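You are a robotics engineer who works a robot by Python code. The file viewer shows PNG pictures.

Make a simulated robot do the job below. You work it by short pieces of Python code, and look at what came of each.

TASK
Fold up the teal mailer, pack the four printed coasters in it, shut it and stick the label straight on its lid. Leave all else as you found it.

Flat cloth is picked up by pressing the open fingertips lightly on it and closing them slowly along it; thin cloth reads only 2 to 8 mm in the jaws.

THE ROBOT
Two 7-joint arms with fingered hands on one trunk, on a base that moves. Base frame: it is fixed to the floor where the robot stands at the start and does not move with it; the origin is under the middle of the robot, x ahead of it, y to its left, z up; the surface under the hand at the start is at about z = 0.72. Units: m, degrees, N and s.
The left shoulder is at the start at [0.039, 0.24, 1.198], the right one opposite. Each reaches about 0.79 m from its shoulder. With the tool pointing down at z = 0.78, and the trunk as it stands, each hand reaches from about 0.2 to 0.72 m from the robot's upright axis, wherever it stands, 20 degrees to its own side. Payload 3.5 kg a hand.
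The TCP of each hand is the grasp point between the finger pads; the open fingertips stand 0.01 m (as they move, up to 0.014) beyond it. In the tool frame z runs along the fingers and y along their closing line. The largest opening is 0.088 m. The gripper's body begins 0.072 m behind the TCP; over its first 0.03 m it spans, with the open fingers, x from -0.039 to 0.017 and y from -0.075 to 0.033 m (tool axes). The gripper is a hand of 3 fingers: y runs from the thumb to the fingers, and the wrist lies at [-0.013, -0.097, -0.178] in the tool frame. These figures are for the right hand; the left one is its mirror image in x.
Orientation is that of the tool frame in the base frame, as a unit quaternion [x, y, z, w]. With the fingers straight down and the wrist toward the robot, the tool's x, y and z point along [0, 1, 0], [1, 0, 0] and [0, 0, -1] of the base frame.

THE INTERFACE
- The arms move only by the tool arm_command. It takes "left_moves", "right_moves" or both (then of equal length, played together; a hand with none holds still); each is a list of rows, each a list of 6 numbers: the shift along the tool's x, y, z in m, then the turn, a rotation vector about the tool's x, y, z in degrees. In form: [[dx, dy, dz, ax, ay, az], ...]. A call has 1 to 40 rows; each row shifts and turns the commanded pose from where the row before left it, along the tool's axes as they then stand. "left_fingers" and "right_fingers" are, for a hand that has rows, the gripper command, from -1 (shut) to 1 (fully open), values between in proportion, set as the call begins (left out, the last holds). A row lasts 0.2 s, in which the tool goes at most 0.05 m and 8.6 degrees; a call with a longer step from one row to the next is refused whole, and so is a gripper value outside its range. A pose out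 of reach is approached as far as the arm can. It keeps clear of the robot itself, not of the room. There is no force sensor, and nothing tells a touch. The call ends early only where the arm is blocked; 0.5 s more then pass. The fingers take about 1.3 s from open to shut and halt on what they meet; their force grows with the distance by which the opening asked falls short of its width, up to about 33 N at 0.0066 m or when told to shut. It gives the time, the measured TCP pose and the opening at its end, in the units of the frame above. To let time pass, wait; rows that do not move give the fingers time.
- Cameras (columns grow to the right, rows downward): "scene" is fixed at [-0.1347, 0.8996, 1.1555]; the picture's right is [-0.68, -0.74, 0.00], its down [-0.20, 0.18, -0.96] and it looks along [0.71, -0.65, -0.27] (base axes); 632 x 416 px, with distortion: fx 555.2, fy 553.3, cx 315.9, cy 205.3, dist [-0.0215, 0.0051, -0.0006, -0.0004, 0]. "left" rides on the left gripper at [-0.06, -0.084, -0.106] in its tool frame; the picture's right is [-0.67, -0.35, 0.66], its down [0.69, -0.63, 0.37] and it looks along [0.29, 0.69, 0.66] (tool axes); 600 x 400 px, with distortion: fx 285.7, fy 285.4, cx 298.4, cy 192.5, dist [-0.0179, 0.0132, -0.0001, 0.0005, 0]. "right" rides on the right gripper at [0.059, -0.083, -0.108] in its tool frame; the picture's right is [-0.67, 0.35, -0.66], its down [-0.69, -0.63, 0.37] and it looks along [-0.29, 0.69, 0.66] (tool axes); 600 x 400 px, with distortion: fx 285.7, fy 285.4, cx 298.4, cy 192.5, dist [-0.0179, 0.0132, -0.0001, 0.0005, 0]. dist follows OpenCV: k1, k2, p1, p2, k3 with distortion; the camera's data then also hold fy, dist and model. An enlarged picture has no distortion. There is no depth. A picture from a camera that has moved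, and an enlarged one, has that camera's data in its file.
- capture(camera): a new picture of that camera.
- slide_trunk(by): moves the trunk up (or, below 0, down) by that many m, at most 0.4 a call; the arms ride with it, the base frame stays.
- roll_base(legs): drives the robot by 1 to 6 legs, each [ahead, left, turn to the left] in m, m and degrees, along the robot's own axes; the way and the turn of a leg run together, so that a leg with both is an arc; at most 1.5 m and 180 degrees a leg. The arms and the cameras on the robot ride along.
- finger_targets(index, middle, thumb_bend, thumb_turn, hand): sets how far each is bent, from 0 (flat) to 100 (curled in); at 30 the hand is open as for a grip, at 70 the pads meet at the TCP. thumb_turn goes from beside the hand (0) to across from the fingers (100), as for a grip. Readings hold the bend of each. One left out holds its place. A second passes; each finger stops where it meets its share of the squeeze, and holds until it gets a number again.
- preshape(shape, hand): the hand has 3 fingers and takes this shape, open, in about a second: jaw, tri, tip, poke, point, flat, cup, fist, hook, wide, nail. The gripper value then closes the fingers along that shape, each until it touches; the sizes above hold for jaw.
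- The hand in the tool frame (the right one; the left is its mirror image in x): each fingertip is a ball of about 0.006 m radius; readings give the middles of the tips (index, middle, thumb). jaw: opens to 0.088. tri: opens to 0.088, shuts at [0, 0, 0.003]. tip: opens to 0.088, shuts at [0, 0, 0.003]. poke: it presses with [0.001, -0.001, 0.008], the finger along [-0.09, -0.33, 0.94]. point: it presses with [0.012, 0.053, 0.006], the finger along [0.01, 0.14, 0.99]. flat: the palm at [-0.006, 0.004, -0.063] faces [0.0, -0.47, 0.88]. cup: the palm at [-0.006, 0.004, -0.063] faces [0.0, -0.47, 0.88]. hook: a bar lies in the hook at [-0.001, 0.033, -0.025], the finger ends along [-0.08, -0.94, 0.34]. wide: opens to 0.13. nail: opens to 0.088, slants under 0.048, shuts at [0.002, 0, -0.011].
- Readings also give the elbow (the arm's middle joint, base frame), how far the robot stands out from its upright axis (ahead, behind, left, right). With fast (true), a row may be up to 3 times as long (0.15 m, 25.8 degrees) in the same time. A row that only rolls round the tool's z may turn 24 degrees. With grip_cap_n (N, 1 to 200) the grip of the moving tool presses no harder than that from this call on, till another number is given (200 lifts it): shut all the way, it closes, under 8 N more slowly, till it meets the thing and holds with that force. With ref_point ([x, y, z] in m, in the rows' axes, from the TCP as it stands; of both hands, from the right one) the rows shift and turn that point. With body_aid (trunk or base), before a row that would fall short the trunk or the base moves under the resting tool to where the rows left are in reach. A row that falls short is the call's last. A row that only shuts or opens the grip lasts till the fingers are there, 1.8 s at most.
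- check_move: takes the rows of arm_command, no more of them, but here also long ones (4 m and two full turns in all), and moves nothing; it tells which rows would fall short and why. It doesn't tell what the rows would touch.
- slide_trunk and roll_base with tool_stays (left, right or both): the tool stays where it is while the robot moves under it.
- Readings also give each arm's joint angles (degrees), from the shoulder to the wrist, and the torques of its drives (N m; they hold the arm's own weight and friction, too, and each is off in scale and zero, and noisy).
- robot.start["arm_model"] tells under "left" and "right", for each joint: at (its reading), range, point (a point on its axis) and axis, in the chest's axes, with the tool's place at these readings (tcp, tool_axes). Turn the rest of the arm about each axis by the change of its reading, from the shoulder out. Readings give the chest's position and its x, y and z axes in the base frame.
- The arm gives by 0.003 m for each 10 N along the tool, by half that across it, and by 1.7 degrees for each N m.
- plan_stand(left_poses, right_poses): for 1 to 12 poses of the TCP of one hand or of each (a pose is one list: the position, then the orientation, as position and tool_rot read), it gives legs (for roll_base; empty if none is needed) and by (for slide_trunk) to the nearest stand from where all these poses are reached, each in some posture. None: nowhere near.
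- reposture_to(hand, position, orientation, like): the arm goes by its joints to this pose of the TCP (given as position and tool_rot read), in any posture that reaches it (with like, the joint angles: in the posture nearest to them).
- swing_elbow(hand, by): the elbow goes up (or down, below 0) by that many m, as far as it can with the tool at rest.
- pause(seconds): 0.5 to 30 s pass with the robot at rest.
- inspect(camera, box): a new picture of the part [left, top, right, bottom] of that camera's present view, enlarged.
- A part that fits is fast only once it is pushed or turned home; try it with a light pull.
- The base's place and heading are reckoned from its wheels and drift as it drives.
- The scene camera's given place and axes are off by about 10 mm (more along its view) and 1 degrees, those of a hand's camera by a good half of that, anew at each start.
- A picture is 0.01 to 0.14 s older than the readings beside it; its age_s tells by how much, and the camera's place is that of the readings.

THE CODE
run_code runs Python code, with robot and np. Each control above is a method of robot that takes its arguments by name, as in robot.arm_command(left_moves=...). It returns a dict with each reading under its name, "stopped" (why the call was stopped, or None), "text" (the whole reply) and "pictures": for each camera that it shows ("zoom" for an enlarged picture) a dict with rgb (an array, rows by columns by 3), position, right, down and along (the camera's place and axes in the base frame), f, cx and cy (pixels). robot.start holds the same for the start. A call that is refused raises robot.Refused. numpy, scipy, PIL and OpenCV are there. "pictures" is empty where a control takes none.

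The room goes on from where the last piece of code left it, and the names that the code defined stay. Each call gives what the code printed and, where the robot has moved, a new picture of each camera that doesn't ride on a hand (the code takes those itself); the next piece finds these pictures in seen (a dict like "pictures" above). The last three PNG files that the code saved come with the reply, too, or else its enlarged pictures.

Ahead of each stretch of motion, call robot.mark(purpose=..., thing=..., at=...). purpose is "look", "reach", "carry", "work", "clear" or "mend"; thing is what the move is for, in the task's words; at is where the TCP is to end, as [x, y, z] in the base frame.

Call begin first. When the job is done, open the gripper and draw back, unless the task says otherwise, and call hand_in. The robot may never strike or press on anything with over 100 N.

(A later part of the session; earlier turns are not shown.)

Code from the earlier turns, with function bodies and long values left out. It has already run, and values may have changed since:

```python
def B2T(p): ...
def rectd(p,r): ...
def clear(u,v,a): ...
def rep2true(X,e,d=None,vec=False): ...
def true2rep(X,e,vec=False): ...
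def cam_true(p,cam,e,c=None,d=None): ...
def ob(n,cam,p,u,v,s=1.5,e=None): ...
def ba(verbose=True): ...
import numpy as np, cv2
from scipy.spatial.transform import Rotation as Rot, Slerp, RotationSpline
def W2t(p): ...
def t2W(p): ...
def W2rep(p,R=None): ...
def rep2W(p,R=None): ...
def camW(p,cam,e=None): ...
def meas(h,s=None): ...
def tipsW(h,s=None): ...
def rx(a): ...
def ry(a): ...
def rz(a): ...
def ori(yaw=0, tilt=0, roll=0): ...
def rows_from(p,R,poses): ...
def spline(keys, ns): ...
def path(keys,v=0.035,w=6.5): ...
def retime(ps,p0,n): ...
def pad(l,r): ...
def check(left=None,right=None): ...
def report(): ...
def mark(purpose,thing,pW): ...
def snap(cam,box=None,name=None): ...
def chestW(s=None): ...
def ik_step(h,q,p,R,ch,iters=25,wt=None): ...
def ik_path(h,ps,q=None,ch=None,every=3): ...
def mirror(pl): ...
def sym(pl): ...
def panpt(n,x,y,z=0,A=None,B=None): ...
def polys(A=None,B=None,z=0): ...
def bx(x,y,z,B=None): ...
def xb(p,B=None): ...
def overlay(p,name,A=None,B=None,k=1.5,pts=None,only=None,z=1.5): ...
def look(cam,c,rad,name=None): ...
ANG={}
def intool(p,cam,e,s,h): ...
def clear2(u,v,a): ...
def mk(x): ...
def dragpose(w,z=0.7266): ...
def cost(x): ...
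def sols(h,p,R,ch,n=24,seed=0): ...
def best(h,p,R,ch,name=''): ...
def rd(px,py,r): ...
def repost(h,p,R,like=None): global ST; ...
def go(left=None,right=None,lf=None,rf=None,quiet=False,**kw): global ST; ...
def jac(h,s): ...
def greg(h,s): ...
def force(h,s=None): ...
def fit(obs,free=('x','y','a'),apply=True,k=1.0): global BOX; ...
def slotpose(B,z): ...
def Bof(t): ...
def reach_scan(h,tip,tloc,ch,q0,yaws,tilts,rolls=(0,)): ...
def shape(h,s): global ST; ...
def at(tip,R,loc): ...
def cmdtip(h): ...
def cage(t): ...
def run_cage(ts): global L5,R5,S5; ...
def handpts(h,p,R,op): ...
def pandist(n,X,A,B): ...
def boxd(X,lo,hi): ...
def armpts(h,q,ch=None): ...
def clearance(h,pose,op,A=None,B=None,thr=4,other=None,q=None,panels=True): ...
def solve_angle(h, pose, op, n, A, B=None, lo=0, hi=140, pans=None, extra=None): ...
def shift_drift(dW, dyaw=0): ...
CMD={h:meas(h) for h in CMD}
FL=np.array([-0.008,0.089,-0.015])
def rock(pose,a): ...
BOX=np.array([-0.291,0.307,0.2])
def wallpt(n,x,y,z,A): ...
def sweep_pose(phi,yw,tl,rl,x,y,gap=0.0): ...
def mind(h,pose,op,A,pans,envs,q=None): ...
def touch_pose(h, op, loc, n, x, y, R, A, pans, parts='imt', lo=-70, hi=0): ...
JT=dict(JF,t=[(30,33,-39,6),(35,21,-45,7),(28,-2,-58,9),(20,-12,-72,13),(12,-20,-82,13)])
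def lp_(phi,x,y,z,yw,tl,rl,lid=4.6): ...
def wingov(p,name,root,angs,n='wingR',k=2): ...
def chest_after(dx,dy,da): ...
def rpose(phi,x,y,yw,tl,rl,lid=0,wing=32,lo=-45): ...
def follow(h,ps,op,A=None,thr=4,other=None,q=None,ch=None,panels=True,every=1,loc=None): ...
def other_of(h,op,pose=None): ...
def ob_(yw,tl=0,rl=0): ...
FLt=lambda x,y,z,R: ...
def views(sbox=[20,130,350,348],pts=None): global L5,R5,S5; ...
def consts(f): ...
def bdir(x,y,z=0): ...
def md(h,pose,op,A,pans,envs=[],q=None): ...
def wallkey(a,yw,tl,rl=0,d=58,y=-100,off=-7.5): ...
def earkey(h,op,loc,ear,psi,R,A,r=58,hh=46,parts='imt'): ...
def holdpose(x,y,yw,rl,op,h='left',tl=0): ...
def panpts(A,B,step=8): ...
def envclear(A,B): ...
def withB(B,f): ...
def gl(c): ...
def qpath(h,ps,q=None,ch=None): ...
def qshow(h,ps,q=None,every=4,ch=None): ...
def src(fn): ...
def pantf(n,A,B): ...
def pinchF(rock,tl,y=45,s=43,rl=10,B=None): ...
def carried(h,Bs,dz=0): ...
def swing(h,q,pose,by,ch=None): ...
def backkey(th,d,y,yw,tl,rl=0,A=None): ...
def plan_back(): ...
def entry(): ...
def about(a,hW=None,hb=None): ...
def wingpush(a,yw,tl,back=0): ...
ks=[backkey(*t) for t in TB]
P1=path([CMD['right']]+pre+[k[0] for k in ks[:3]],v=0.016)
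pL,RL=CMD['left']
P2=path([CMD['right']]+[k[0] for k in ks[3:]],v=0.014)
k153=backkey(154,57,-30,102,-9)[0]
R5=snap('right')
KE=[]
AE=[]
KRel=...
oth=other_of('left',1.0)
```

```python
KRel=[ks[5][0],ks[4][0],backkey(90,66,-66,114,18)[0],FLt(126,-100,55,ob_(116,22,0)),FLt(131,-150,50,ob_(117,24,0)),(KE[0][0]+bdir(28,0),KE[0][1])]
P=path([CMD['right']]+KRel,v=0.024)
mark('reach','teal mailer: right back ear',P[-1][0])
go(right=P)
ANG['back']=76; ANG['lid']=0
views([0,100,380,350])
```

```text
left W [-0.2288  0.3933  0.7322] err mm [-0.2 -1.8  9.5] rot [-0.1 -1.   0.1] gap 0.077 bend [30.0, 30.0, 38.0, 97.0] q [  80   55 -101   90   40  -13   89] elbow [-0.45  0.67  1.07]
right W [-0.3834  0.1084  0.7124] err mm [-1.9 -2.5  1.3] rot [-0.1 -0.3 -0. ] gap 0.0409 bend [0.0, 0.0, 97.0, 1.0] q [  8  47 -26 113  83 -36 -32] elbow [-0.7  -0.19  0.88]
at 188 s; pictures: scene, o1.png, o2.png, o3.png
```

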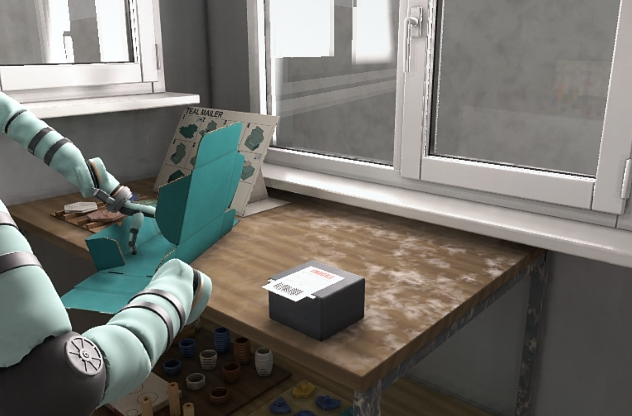

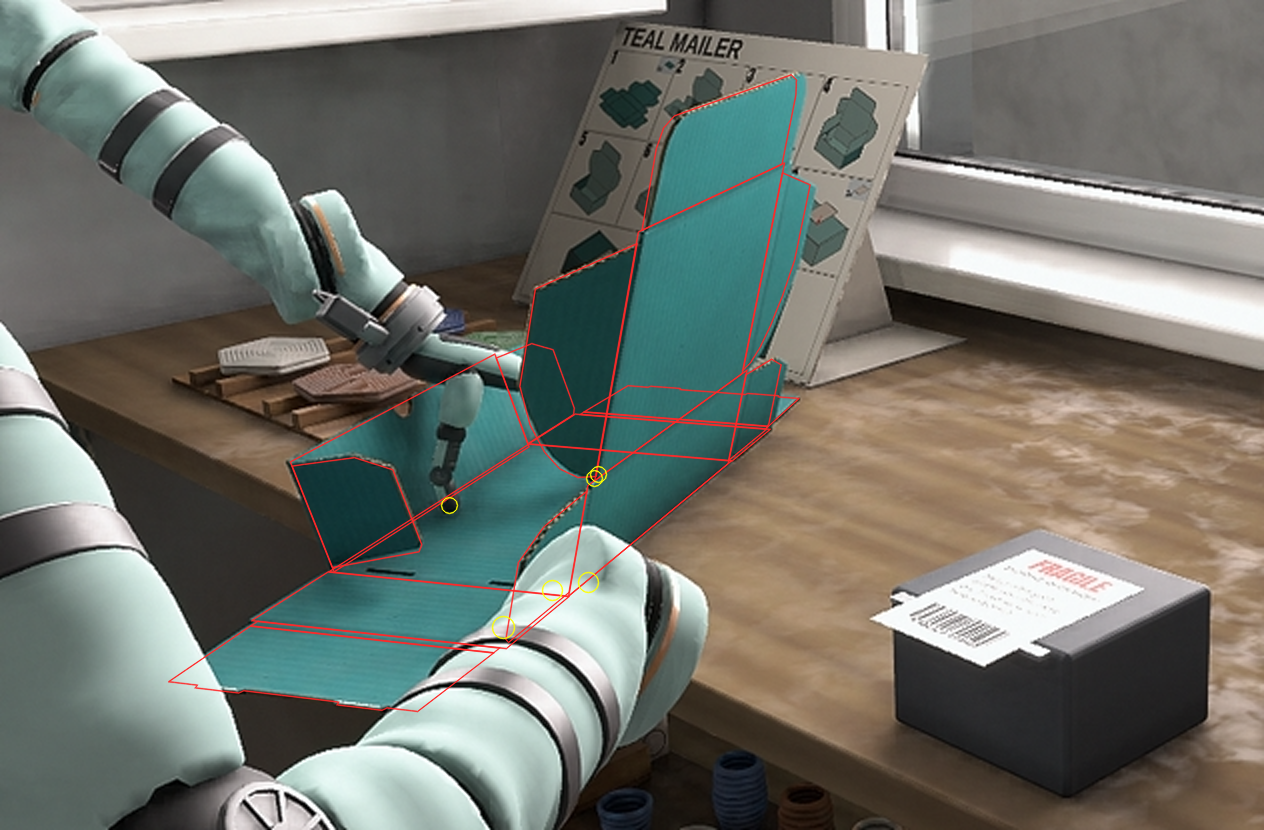

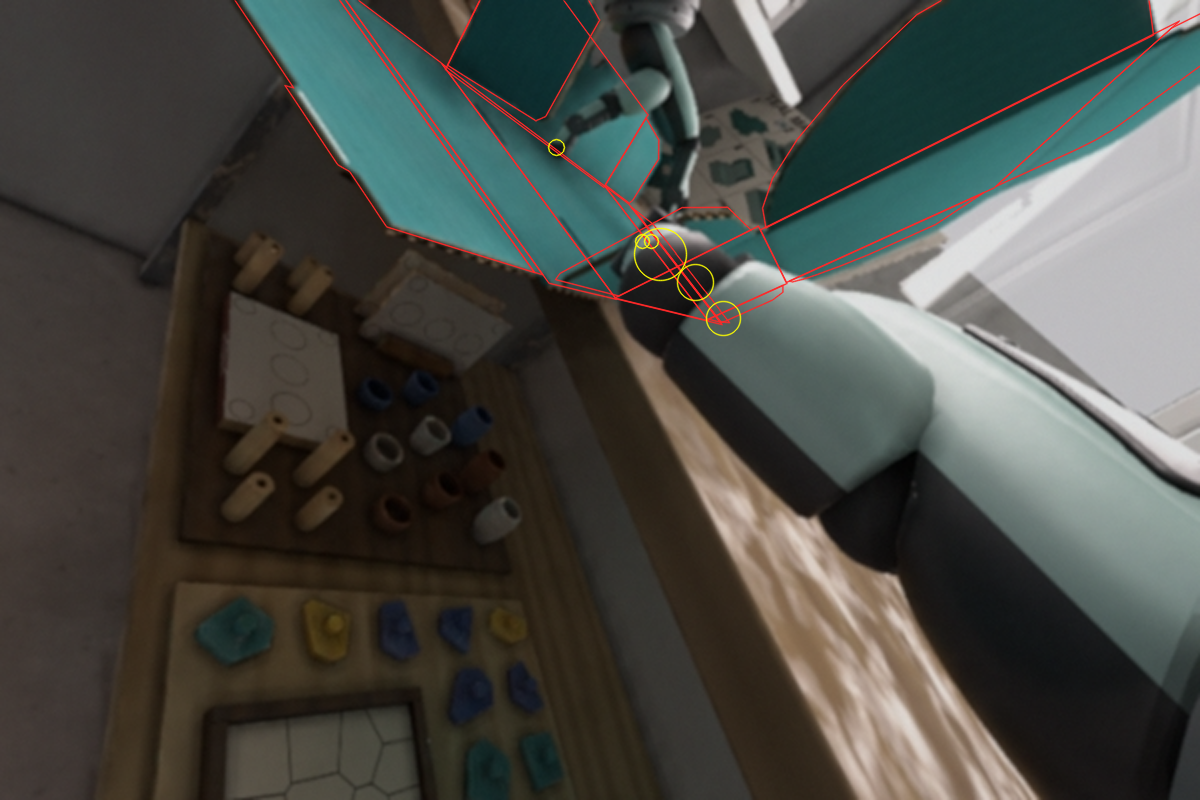

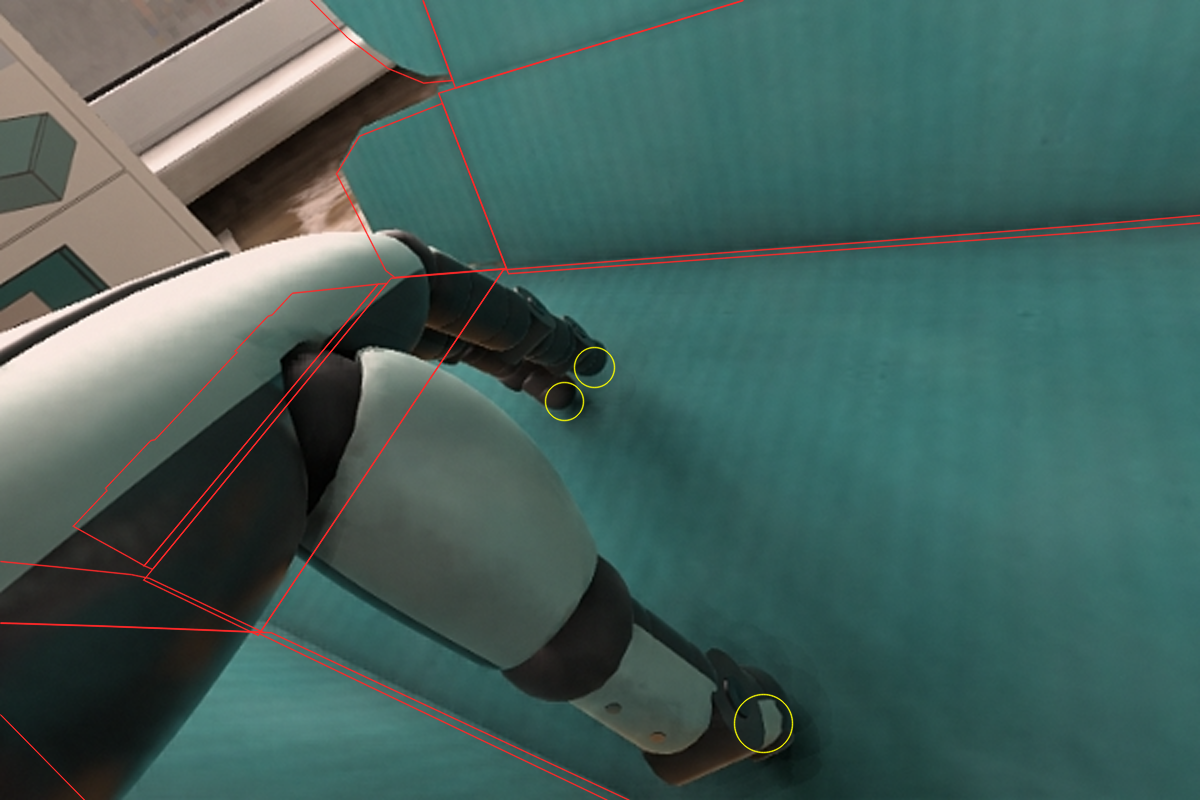

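```python
KE=[];AE=[]
for psi,bk,yw,tl,rl,r,hh in [(5,76,117,24,0,62,40),(35,78,110,24,0,60,35),(70,78,100,24,0,58,29),(105,77,92,24,0,58,24),(128,76,90,24,0,58,20),(148,75,92,24,0,58,17)]:
    A0=dict(ANG,back=bk)
    p,m=earkey('right',JT,FL,'earBR',psi,ob_(yw,tl,rl),A0,r=r,hh=hh); KE.append(p); AE.append(dict(A0,earBR=psi))
follow('right',KE,JT,A=AE,other=oth,loc=FL,thr=12)
P=path([CMD['right']]+KE,v=0.018)
check(right=P)
mark('work','teal mailer: fold its right back ear in',P[-1][0])
go(right=P)
ANG['earBR']=142
print(force('right'))
views([0,100,380,350])
```

```text
0 [  97 -183   38] [  7  42 -28 115  72 -37 -24]  i0-earBR:-0 m0-earBR:7
1 [  59 -173   42] [  1  28 -27 120  49 -44  -9]  i0-earBR:0 m0-earBR:-1
2 [  35 -146   41] [ -4  10 -27 119  28 -49  -2]  i0-earBR:7 m0-earBR:-1
3 [  29 -112   38] [ -5  -3 -27 114  14 -48   0]  m0-earBR:-1
4 [ 36 -90  33] [ -2  -6 -25 109  11 -46   1]  m0-earBR:-0
5 [ 48 -75  27] [  3  -4 -23 106  16 -46   0]  m0-earBR:-0
every row is in reach
right fingertips at the last pose, as now bent (base frame): [[0.856, 0.446, 0.75], [0.846, 0.427, 0.749], [0.844, 0.5, 0.754]]
left W [-0.2285  0.3938  0.7326] err mm [ 0.1 -1.3  9.9] rot [-0.2 -1.2  0.1] gap 0.0776 bend [30.0, 30.0, 38.0, 97.0] q [  80   55 -101   90   40  -14   89] elbow [-0.45  0.67  1.06]
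right W [-0.3427  0.2546  0.6978] err mm [-0.1 -2.1 -0.3] rot [-0.1 -0.1 -0.2] gap 0.041 bend [0.0, 0.0, 96.0, 0.0] q [  8   8 -31 107  10 -46  19] elbow [-0.71  0.    0.8 ]
(array([-1.7, -1.6,  2.3]), array([-1.39,  0.48,  0.27, -0.14, -0.02,  0.38,  0.06]))
at 197 s; pictures: scene, o1.png, o2.png, o3.png
```

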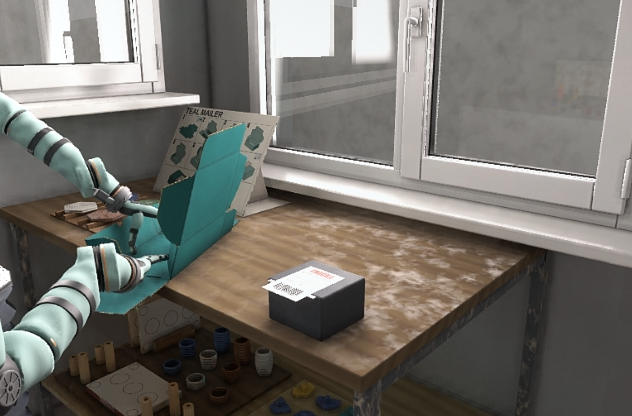

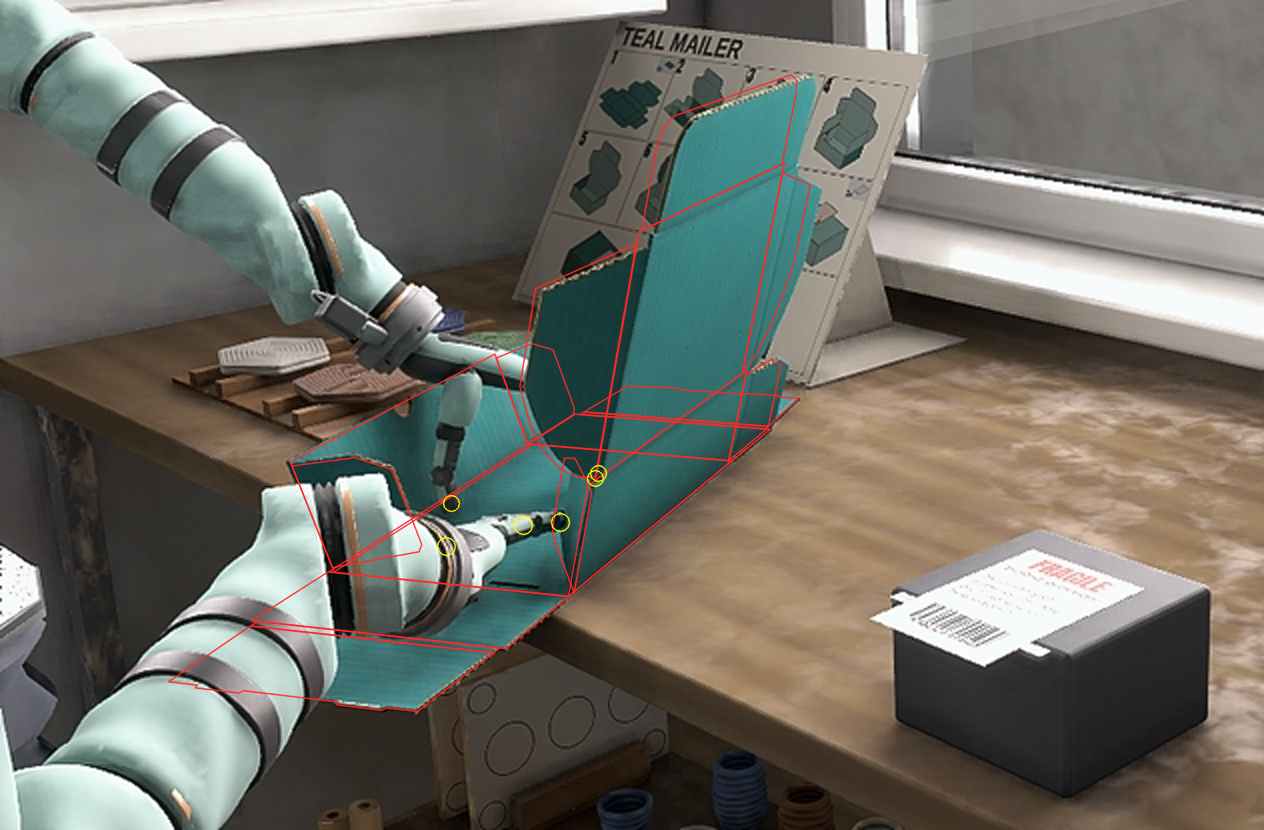

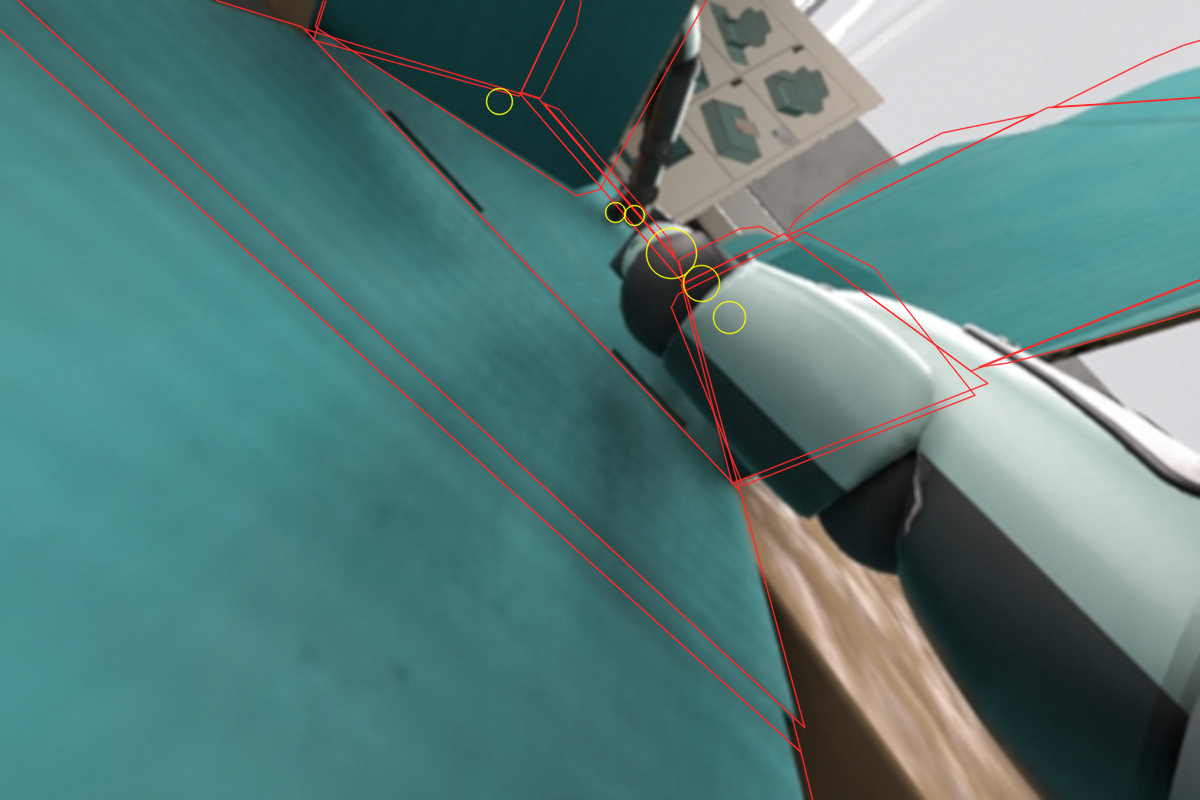

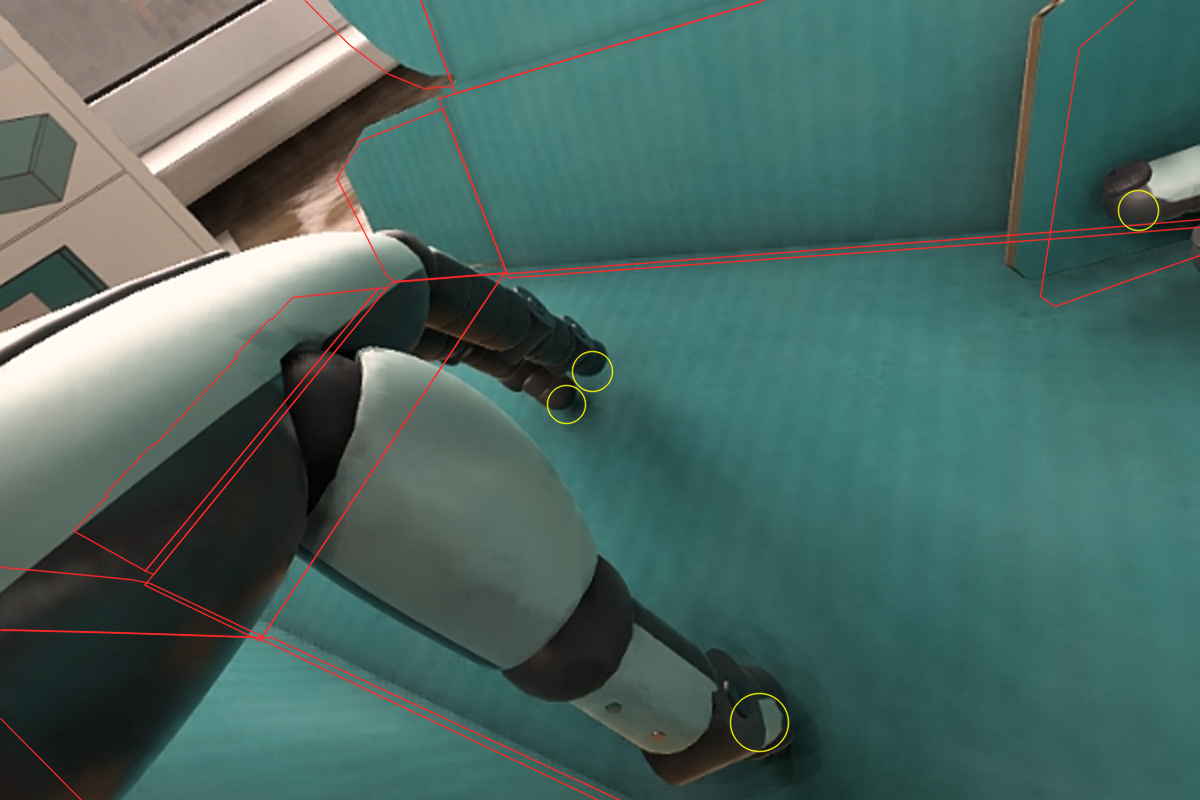

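```python
ANG['back']=73.5; ANG['earBR']=82
def jawloc(h,g):
    H=handpts(h,np.zeros(3),Rot.identity(),g); return (H['i'][0][0]+H['m'][0][0])/2, H['t'][0][0]
for g in (1,0.6,0.3,0,-0.5,-0.8,-1): print(g,[np.round(v*1000,1) for v in jawloc('right',g)])
def rollA(a,phi,S='R'):
    return dict(ANG,**{'side'+S:a,'sp'+S:phi/2,'in'+S:phi/2})
def rollkey(a,phi,x,s,yw,tl,g,rl=0):
    A=rollA(a,phi)
    return touch_pose('right',g,jawloc('right',g)[0],'inR',x,-202.5-s,ob_(yw,tl,rl),A,['inR'],parts='im',lo=-45)[0],A
G1=0.6
TR=[(0,0,42,54,106,44),(20,0,38,52,104,44),(45,0,30,50,100,45),(70,2,22,50,96,46),(88,12,14,50,92,48),(89,45,10,50,90,46),(89,75,8,48,90,38),(89,100,8,46,90,24)]
kr=[rollkey(*t,G1) for t in TR]
FJ=jawloc('right',G1)[0]
out=[KE[4],KE[3],KE[2],FLt(40,-185,46,ob_(104,26,0)),FLt(58,-240,52,ob_(108,30,0))]
pre=[at(bx(58,-288,20),ob_(108,40,0),FJ),at(bx(54,-290,-14),ob_(107,43,0),FJ)]
q_=qshow('right',path([CMD['right']]+out),every=99)
print(clearance('right',out[-1],1.0,thr=25),'|',np.round(xb(out[-1][0]+out[-1][1].apply(jawloc('right',1)[0]))))
follow('right',pre+[k[0] for k in kr],G1,A=[ANG]*2+[k[1] for k in kr],q=q_,other=oth,loc=FJ,thr=12)
qshow('right',pre+[k[0] for k in kr],q_,every=2)
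for k in kr[3:]+[(0,rollA(89,130))]: print(clearance('left',meas('left'),1.0,A=k[1],thr=25))
def pp_dist(n,m,A):
    return (pandist(m,panpts(A,BOX,step=4)[n],A,BOX).min()*1000-1.5)
for a,phi in [(50,0),(60,0),(70,2),(80,5),(88,12),(89,30)]: print(a,phi,round(pp_dist('inR','wingR',rollA(a,phi)),1),round(pp_dist('wingR','inR',rollA(a,phi)),1))
```

```text
1 [array([-2. , 49.5,  2.5]), array([  0., -50.,   1.])]
0.6 [array([-2. , 40.8,  2.6]), array([  0. , -41.4,   1.4])]
0.3 [array([-2. , 34.3,  2.7]), array([  0. , -35. ,   1.7])]
0 [array([-2. , 27.8,  2.8]), array([  0. , -28.5,   2. ])]
-0.5 [array([-2. , 16.9,  2.9]), array([  0. , -17.8,   2.5])]
-0.8 [array([-2. , 10.3,  3. ]), array([  0. , -11.3,   2.8])]
-1 [array([-2.,  6.,  3.]), array([ 0., -7.,  3.])]
0 [  4   4 -32 109   5 -48  20] e0.000 elb [-0.74  0.02  0.8 ] wr [-0.5   0.18  0.83]
7 [ -7  44 -36 126  26 -20   7] e0.000 elb [-0.78 -0.17  0.88] wr [-0.58  0.02  0.82]
i0-inR:8 m0-inR:8 | [  60. -266.   17.]
0 [  58 -288   20] [-10  45 -37 122  20   1  -1]  
1 [  54 -290  -14] [ -9  42 -41 112  15  13  -5]  m2-inR:11
2 [  42 -256  -39] [ -4  35 -43 104  14  14  -6]  m13-inR:-0
3 [  38 -257   18] [-10  34 -37 117  17   1  -6]  m11-inR:-1
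4 [  30 -225   82] [-12  24 -33 128  19 -16  -4]  i0-inR:9 m9-inR:-1
5 [  22 -173  121] [ -7  10 -31 128  17 -29  -2]  i0-inR:2 m0-inR:-1
6 [  14 -124  132] [ -3  -2 -30 121  10 -29  -4]  i0-inR:1 m0-inR:-0
7 [ 10 -92 121] [  0  -8 -29 114   6 -30  -4]  i0-inR:-0 m0-inR:-1
8 [  8 -76 100] [  3 -12 -27 112   7 -41  -1]  t0-earBR:8 t0-sideR:10 i0-inR:-0 m0-inR:-1
9 [  8 -73  78] [  8 -18 -24 111   9 -63   6]  i0-inR:-0 m0-inR:-1
0 [-10  45 -37 122  20   1  -1] e0.000 elb [-0.8  -0.18  0.89] wr [-0.6   0.01  0.79]
2 [ -4  35 -43 104  14  14  -6] e0.000 elb [-0.78 -0.13  0.85] wr [-0.59  0.04  0.72]
4 [-12  24 -33 128  19 -16  -4] e0.000 elb [-0.82 -0.08  0.83] wr [-0.59  0.09  0.83]
6 [ -3  -2 -30 121  10 -29  -4] e0.000 elb [-0.77  0.05  0.8 ] wr [-0.52  0.17  0.87]
8 [  3 -12 -27 112   7 -41  -1] e0.000 elb [-0.74  0.1   0.81] wr [-0.48  0.21  0.88]
9 [  8 -18 -24 111   9 -63   6] e0.000 elb [-0.72  0.13  0.82] wr [-0.46  0.22  0.91]
t0-base:-1 t0-front:13 t-table:2 i0-base:6 i-table:9 m0-base:-0 m-table:3 palm-front:13 wrist-front:22
t0-base:-1 t0-front:13 t-table:2 i0-base:6 i-table:9 m0-base:-0 m-table:3 palm-front:13 wrist-front:22
t0-base:-1 t0-front:13 t-table:2 i0-base:6 i-table:9 m0-base:-0 m-table:3 palm-front:13 wrist-front:22 cam-inR:-0
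t0-base:-1 t0-front:13 t-table:2 i0-base:6 i-table:9 m0-base:-0 m-table:3 palm-front:13 wrist-front:22 cam-inR:13
t0-base:-1 t0-front:13 t-table:2 i0-base:6 i-table:9 m0-base:-0 m-table:3 palm-front:13 wrist-front:22
t0-base:-1 t0-front:13 t-table:2 i0-base:6 i-table:9 m0-base:-0 m-table:3 palm-front:13 wrist-front:22
50 0 45.4 44.3
60 0 30.5 29.2
70 2 14.6 15.3
80 5 13.8 14.9
88 12 16.0 17.2
89 30 16.6 17.7
at 197 s; pictures: none, as the robot has not moved
```

```python
def rolled(h,deg,dz=0):
    p,R=CMD[h]; t=tipsW(h); a=t[1]-t[2]; a[2]=0; a/=np.linalg.norm(a); c=(t[1]+t[2])/2+(CMD[h][0]-meas(h)[0])
    Q=Rot.from_rotvec(a*np.radians(deg))
    return (c+Q.apply(p-c)+[0,0,dz],Q*R)
off=meas('left')[0]-CMD['left'][0]
for dg in (-8,-12,-16):
    pr=rolled('left',dg); pr=(pr[0]+off,pr[1])
    print(dg,clearance('left',pr,1.0,thr=16),[md('left',pr,1.0,rollA(a,phi),['inR'])[0] for a,phi in [(89,30),(89,45),(89,60),(89,75),(97,45),(97,60)]])
TR=[(0,0,42,64,106,44),(20,0,38,60,104,44),(45,4,30,52,100,45),(70,12,20,45,96,46),(86,26,12,41,92,48),(89,50,8,40,90,46),(89,78,6,41,90,38),(89,100,6,43,90,25)]
kr=[rollkey(*t,G1) for t in TR]
out=[KE[4],KE[3],KE[2],FLt(40,-185,48,ob_(104,26,0)),FLt(60,-252,60,ob_(108,33,0))]
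pre=[at(bx(58,-291,8),ob_(108,41,0),FJ),at(bx(52,-289,-14),ob_(107,43,0),FJ)]
follow('right',pre+[k[0] for k in kr],G1,A=[ANG]*2+[k[1] for k in kr],q=q_,other=oth,loc=FJ,thr=12)
check(right=path([CMD['right']]+out+pre+[k[0] for k in kr],v=0.03))
```

```text
-8 t0-base:0 t0-front:13 t-table:3 i0-base:7 i-table:10 m0-base:-1 m-table:2 palm-front:3 [32, 17, 12, 20, 6, 13]
-12 t0-base:0 t0-front:13 t-table:3 i0-base:7 i-table:10 m0-base:-1 m-table:2 palm-front:-2 wrist-front:16 [40, 25, 19, 25, 14, 17]
-16 t0-base:0 t17-front:12 t-table:3 i0-base:8 i-table:11 m0-base:-1 m-table:2 palm-front:-7 wrist-front:14 [48, 34, 27, 30, 22, 23]
0 [  58 -291    8] [-10  45 -39 119  18   6  -2]  i0-inR:11 m0-inR:9
1 [  52 -289  -14] [ -9  42 -41 112  15  12  -5]  m3-inR:9
2 [  42 -267  -35] [ -6  36 -42 105  14  14  -7]  m11-inR:-0
3 [  38 -262   27] [-11  35 -37 120  18   0  -5]  m8-inR:-0
4 [  30 -223   89] [-11  23 -32 129  20 -18  -3]  i0-inR:7 m8-inR:-1
5 [  20 -164  120] [ -6   8 -31 126  16 -29  -2]  i0-inR:2 m0-inR:-1
6 [  12 -119  122] [ -3  -2 -30 118   9 -27  -4]  i0-inR:1 m0-inR:-0
7 [  8 -96 112] [ -1  -8 -29 113   6 -28  -4]  i0-inR:-0 m0-inR:-1
8 [  6 -82  96] [  2 -12 -27 112   7 -40  -2]  i0-inR:-0 m0-inR:-1
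9 [  6 -76  79] [  7 -17 -25 112   8 -61   5]  i0-inR:-0 m0-inR:-1
right hand would fall short: row 13, 14 (row 13: the arm would meet the robot's body; short by 0.018 m and 1.0 degrees; another posture of the arm reaches the last pose; with body_aid the robot looks for a place from which the rows are in reach)
right fingertips at the last pose, as now bent (base frame): [[0.907, 0.438, 0.838], [0.897, 0.419, 0.838], [0.898, 0.492, 0.84]]
at 199 s; pictures: scene
```

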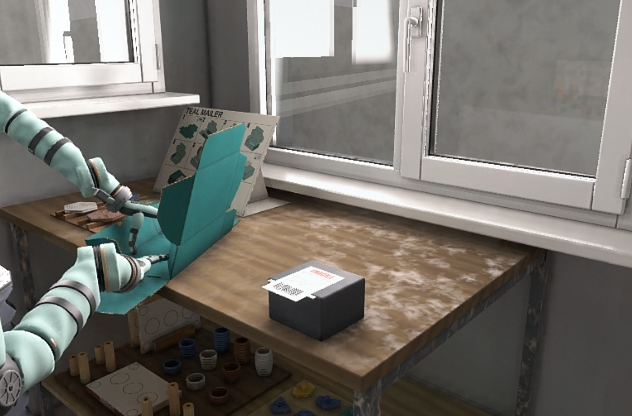

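```python
HP2=holdpose(-8,44,42,-18,1.0,tl=2.0)[0]
print(clearance('left',HP2,1.0,thr=16),[md('left',HP2,1.0,rollA(a,phi),['inR'])[0] for a,phi in [(89,30),(89,45),(89,60),(89,75),(97,45),(97,60)]])
for yw,tl in [(118,42),(124,38)]:
    TR=[(0,0,56,60,yw,tl),(20,0,50,58,yw-2,tl+1),(45,4,38,52,yw-9,43),(70,12,24,45,101,45),(86,26,12,41,94,47),(89,50,8,40,90,46),(89,78,6,41,90,38),(89,100,6,43,90,25)]
    kr=[rollkey(*t,G1) for t in TR]
    out=[KE[4],KE[3],KE[2],FLt(42,-185,48,ob_(106,26,0)),FLt(76,-248,60,ob_(yw-2,32,0))]
    pre=[at(bx(80,-286,8),ob_(yw,tl-2,0),FJ),at(bx(74,-285,-15),ob_(yw,tl,0),FJ)]
    follow('right',pre+[k[0] for k in kr[:4]],G1,A=[ANG]*2+[k[1] for k in kr],q=q_,other=oth,loc=FJ,thr=12)
    check(right=path([CMD['right']]+out+pre+[k[0] for k in kr],v=0.03))
```

```text
t0-base:1 t-table:4 i0-base:5 i-table:8 m0-base:0 m-table:3 [40, 22, 13, 18, 5, 8]
0 [  80 -286    8] [  7  60 -51 115  25  15  -1]  i0-inR:11 m0-inR:10
1 [  74 -285  -15] [  8  56 -55 108  21  21  -3]  m3-inR:9
2 [  56 -263  -39] [ 11  50 -57 102  20  21  -3]  m11-inR:-0
3 [  50 -261   23] [  4  51 -48 116  26   9  -3]  m9-inR:-0
4 [  38 -224   87] [ -2  37 -34 128  30 -17  -1]  i0-inR:10 m8-inR:-1
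5 [  24 -165  120] [ -1  16 -31 127  23 -31   1]  i0-inR:3 m0-inR:-0
every row is in reach
right fingertips at the last pose, as now bent (base frame): [[0.907, 0.438, 0.837], [0.897, 0.419, 0.838], [0.898, 0.493, 0.84]]
0 [  80 -286    8] [ 18  66 -62 116  29  15   1]  i0-inR:11 m0-inR:9
1 [  74 -285  -15] [ 18  62 -64 109  25  20  -1]  m3-inR:8
2 [  56 -262  -41] [ 21  55 -66 103  25  19  -1]  m13-inR:-1
3 [  50 -263   19] [ 14  58 -56 117  31   8  -2]  m10-inR:-0
4 [  38 -225   87] [  5  46 -39 126  36 -11  -2]  i0-inR:11 m9-inR:-1
5 [  24 -165  120] [ -1  16 -31 127  23 -31   0]  i0-inR:3 m0-inR:-0
every row is in reach
right fingertips at the last pose, as now bent (base frame): [[0.907, 0.438, 0.837], [0.897, 0.419, 0.838], [0.897, 0.493, 0.84]]
at 202 s; pictures: scene
```

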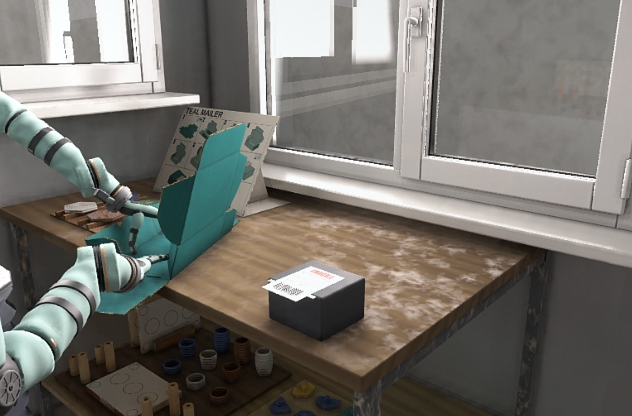

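```python
HP2=holdpose(-10,52,36,-22,1.0,tl=2.3)[0]
print(clearance('left',HP2,1.0,thr=16),[md('left',HP2,1.0,rollA(a,phi),['inR'])[0] for a,phi in [(89,30),(89,45),(89,60),(89,75),(97,45),(97,60)]])
yw,tl=118,42
out=[FLt(44,-190,49,ob_(106,26,0)),FLt(70,-250,60,ob_(yw-2,32,0))]
Pa=path([CMD['right'],KE[4],KE[3],KE[2]],v=0.025)
Pb=path([KE[2]]+out,v=0.022)
pL,RL=CMD['left']
PLh=path([(pL,RL),(pL+[0,0,0.019],RL),(HP2[0]+[0,0,0.010],HP2[1]),(HP2[0]-[0,0,0.002],HP2[1]),(HP2[0]-[0,0,0.009],HP2[1])],v=0.02)
print(len(Pa),len(Pb),len(PLh))
n=max(len(Pb),len(PLh))
mark('reach','teal mailer: right side flap',Pb[-1][0])
go(left=[CMD['left']]*(len(Pa)+1)+PLh,right=Pa+retime(Pb,Pa[-1],len(PLh)+1))
shape('right','jaw')
print(force('left'),[np.round(xb(t)) for t in tipsW('left')])
views([0,100,380,350])
```

```text
t0-base:2 t-table:5 i0-base:6 i-table:9 m0-base:0 m-table:3 [60, 43, 34, 35, 27, 25]
4 6 5
left W [-0.188   0.3972  0.7326] err mm [ 1.8 -1.7  7.7] rot [-0.2 -1.4  0.2] gap 0.0877 bend [30.0, 31.0, 30.0, 97.0] q [  93   45 -124   74   47   10   82] elbow [-0.42  0.62  1.1 ]
right W [-0.465   0.1332  0.7215] err mm [-0.9 -2.3  0.8] rot [-0.2 -0.2  0. ] gap 0.0405 bend [0.0, 0.0, 98.0, 1.0] q [  3  60 -44 124  25  -5  10] elbow [-0.72 -0.23  0.93]
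right jaw None [[0.0047, 0.05, 0.0019], [-0.0087, 0.051, 0.003], [0.0085, -0.0431, 0.0031]] [29.0, 28.0, 32.0, 89.0] 0.0841
(array([-3.4,  0.3, 17.7]), array([ 2.83, -1.24, -1.29,  0.35,  0.18, -0.29,  0.34])) [array([34., 79., 16.]), array([27., 89., 10.]), array([-48.,  24.,   9.])]
at 206 s; pictures: scene, o1.png, o2.png, o3.png
```

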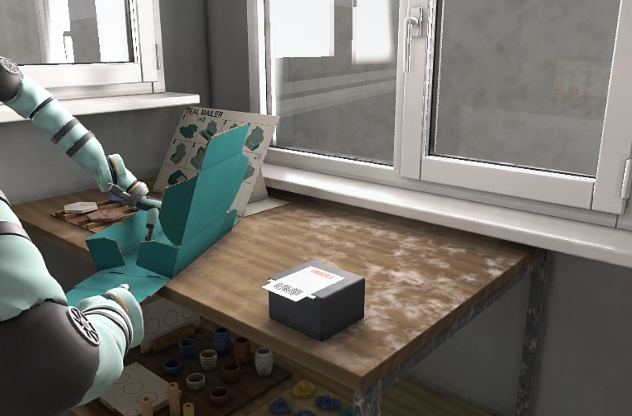

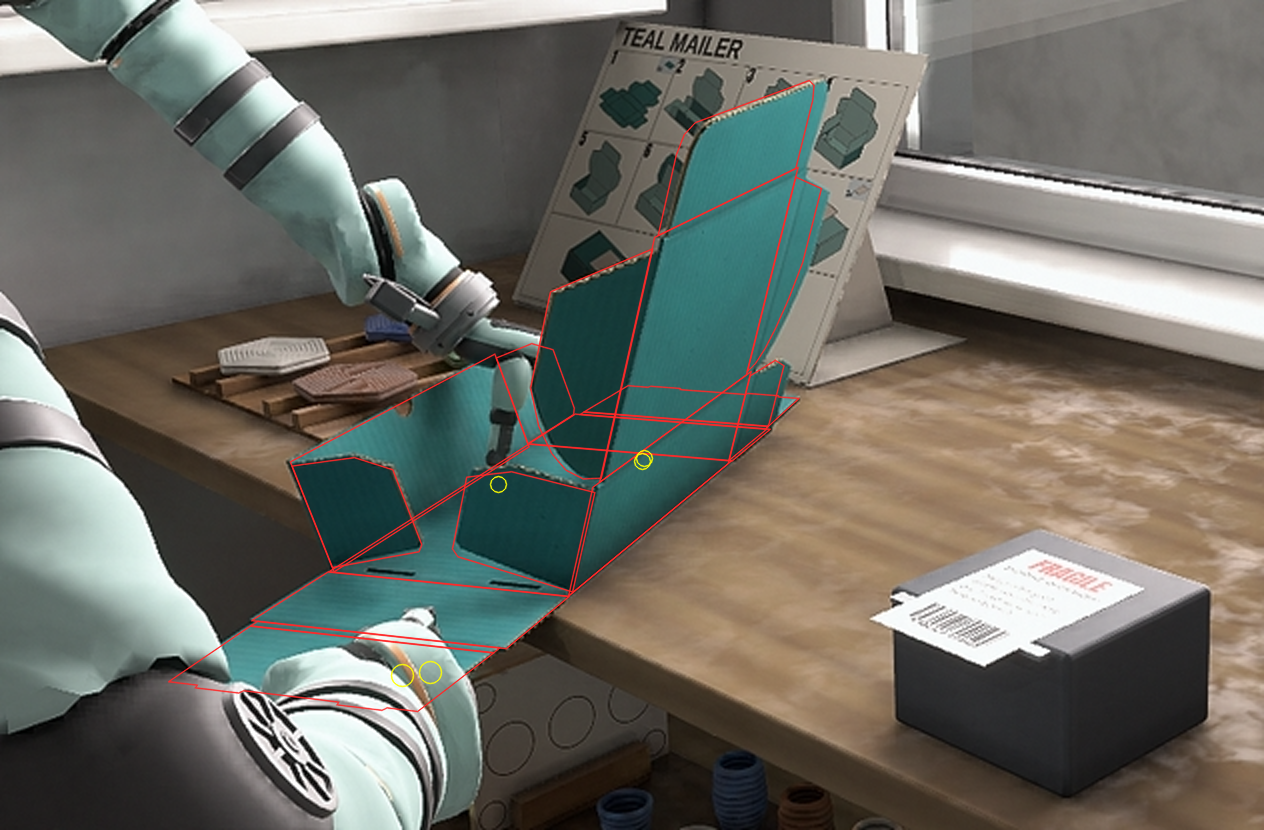

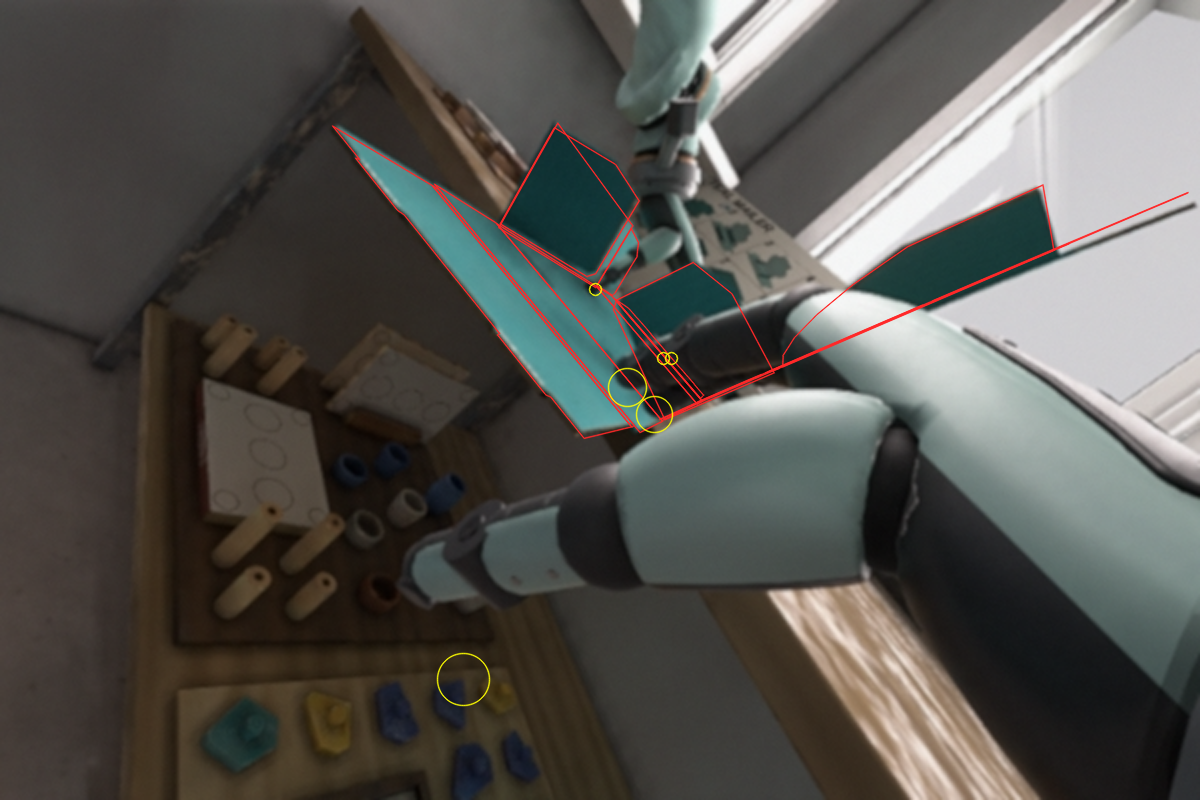

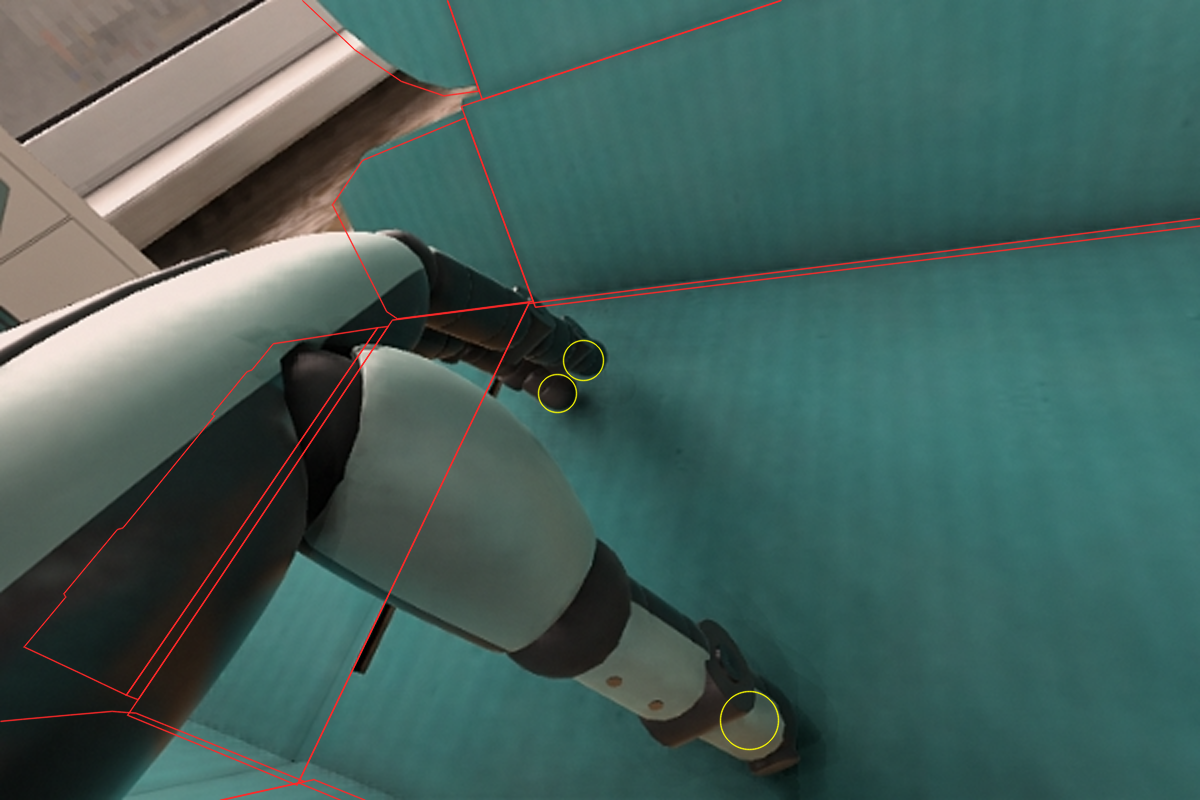

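```python
ANG['back']=72.5; ANG['earBR']=84
TR=[(0,0,47,60,yw,tl),(20,0,43,58,yw-2,tl+1),(45,4,34,52,yw-9,43),(70,12,22,45,101,45),(86,26,12,41,94,47),(89,50,8,40,90,46),(89,78,6,41,90,38),(89,100,6,43,90,25)]
kr=[rollkey(*t,G1) for t in TR]
pre=[at(bx(74,-288,10),ob_(yw,tl-2,0),FJ),at(bx(68,-287,-15),ob_(yw,tl,0),FJ)]
Pa=path([CMD['right']]+pre+[kr[0][0]],v=0.02)
Pb=path([k[0] for k in kr[:5]],v=0.02)
oth=other_of('left',1.0)
follow('right',Pa,G1,loc=FJ,thr=10)
check(right=Pa+Pb)
pL,RL=CMD['left']
mark('work','teal mailer: fold its right side wall up',Pb[-1][0])
go(left=[(pL-[0,0,0.001],RL),(pL-[0,0,0.002],RL)],right=Pa+Pb,rf=G1)
ANG.update(sideR=84,spR=15,inR=15,earFR=86,earBR=86)
views([0,100,380,350])
```

```text
0 [  76 -286   17] [  4  59 -47 119  22   6   6]  
1 [  74 -288   10] [  5  58 -49 116  20  13   4]  m0-inR:8
2 [  72 -288   -1] [  5  57 -51 112  18  17   3]  m0-inR:5
3 [  68 -287  -15] [  6  55 -52 109  16  20   2]  m3-inR:8
4 [  60 -279  -27] [  7  52 -53 106  16  20   1]  m8-inR:6
5 [  47 -263  -38] [  9  48 -55 103  15  19   1]  m11-inR:-0
every row is in reach
right fingertips at the last pose, as now bent (base frame): [[0.861, 0.485, 0.849], [0.851, 0.474, 0.85], [0.823, 0.535, 0.781]]
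left W [-0.1871  0.3982  0.7327] err mm [ 2.7 -0.7  9.8] rot [-0.3 -1.2  0. ] gap 0.08 bend [30.0, 30.0, 38.0, 96.0] q [  94   45 -124   74   47   10   83] elbow [-0.42  0.61  1.1 ]
right W [-0.3553  0.2821  0.8135] err mm [ 1.1 -2.3 -0.8] rot [-0.1 -0.   0.2] gap 0.0693 bend [38.0, 38.0, 40.0, 98.0] q [  2   5 -32 120   6 -29   8] elbow [-0.75  0.01  0.8 ]
Traceback (most recent call last):
  File "code122", line 14, in <module>
    views([0,100,380,350])
    ~~~~~^^^^^^^^^^^^^^^^^
  File "code68", line 11, in views
    S5=snap('scene',sbox); overlay(S5,'o1.png',k=2,pts=t); R5=snap('right'); overlay(R5,'o2.png',k=2,pts=t); L5=snap('left'); overlay(L5,'o3.png',k=2,pts=t)
                                                                                                                              ~~~~~~~^^^^^^^^^^^^^^^^^^^^^^^
cv2.error: OpenCV(4.12.0) :-1: error: (-5:Bad argument) in function 'circle'
> Overload resolution failed:
>  - Can't parse 'center'. Sequence item with index 0 has a wrong type
>  - Can't parse 'center'. Sequence item with index 0 has a wrong type
at 213 s; pictures: scene, o1.png, o2.png
```

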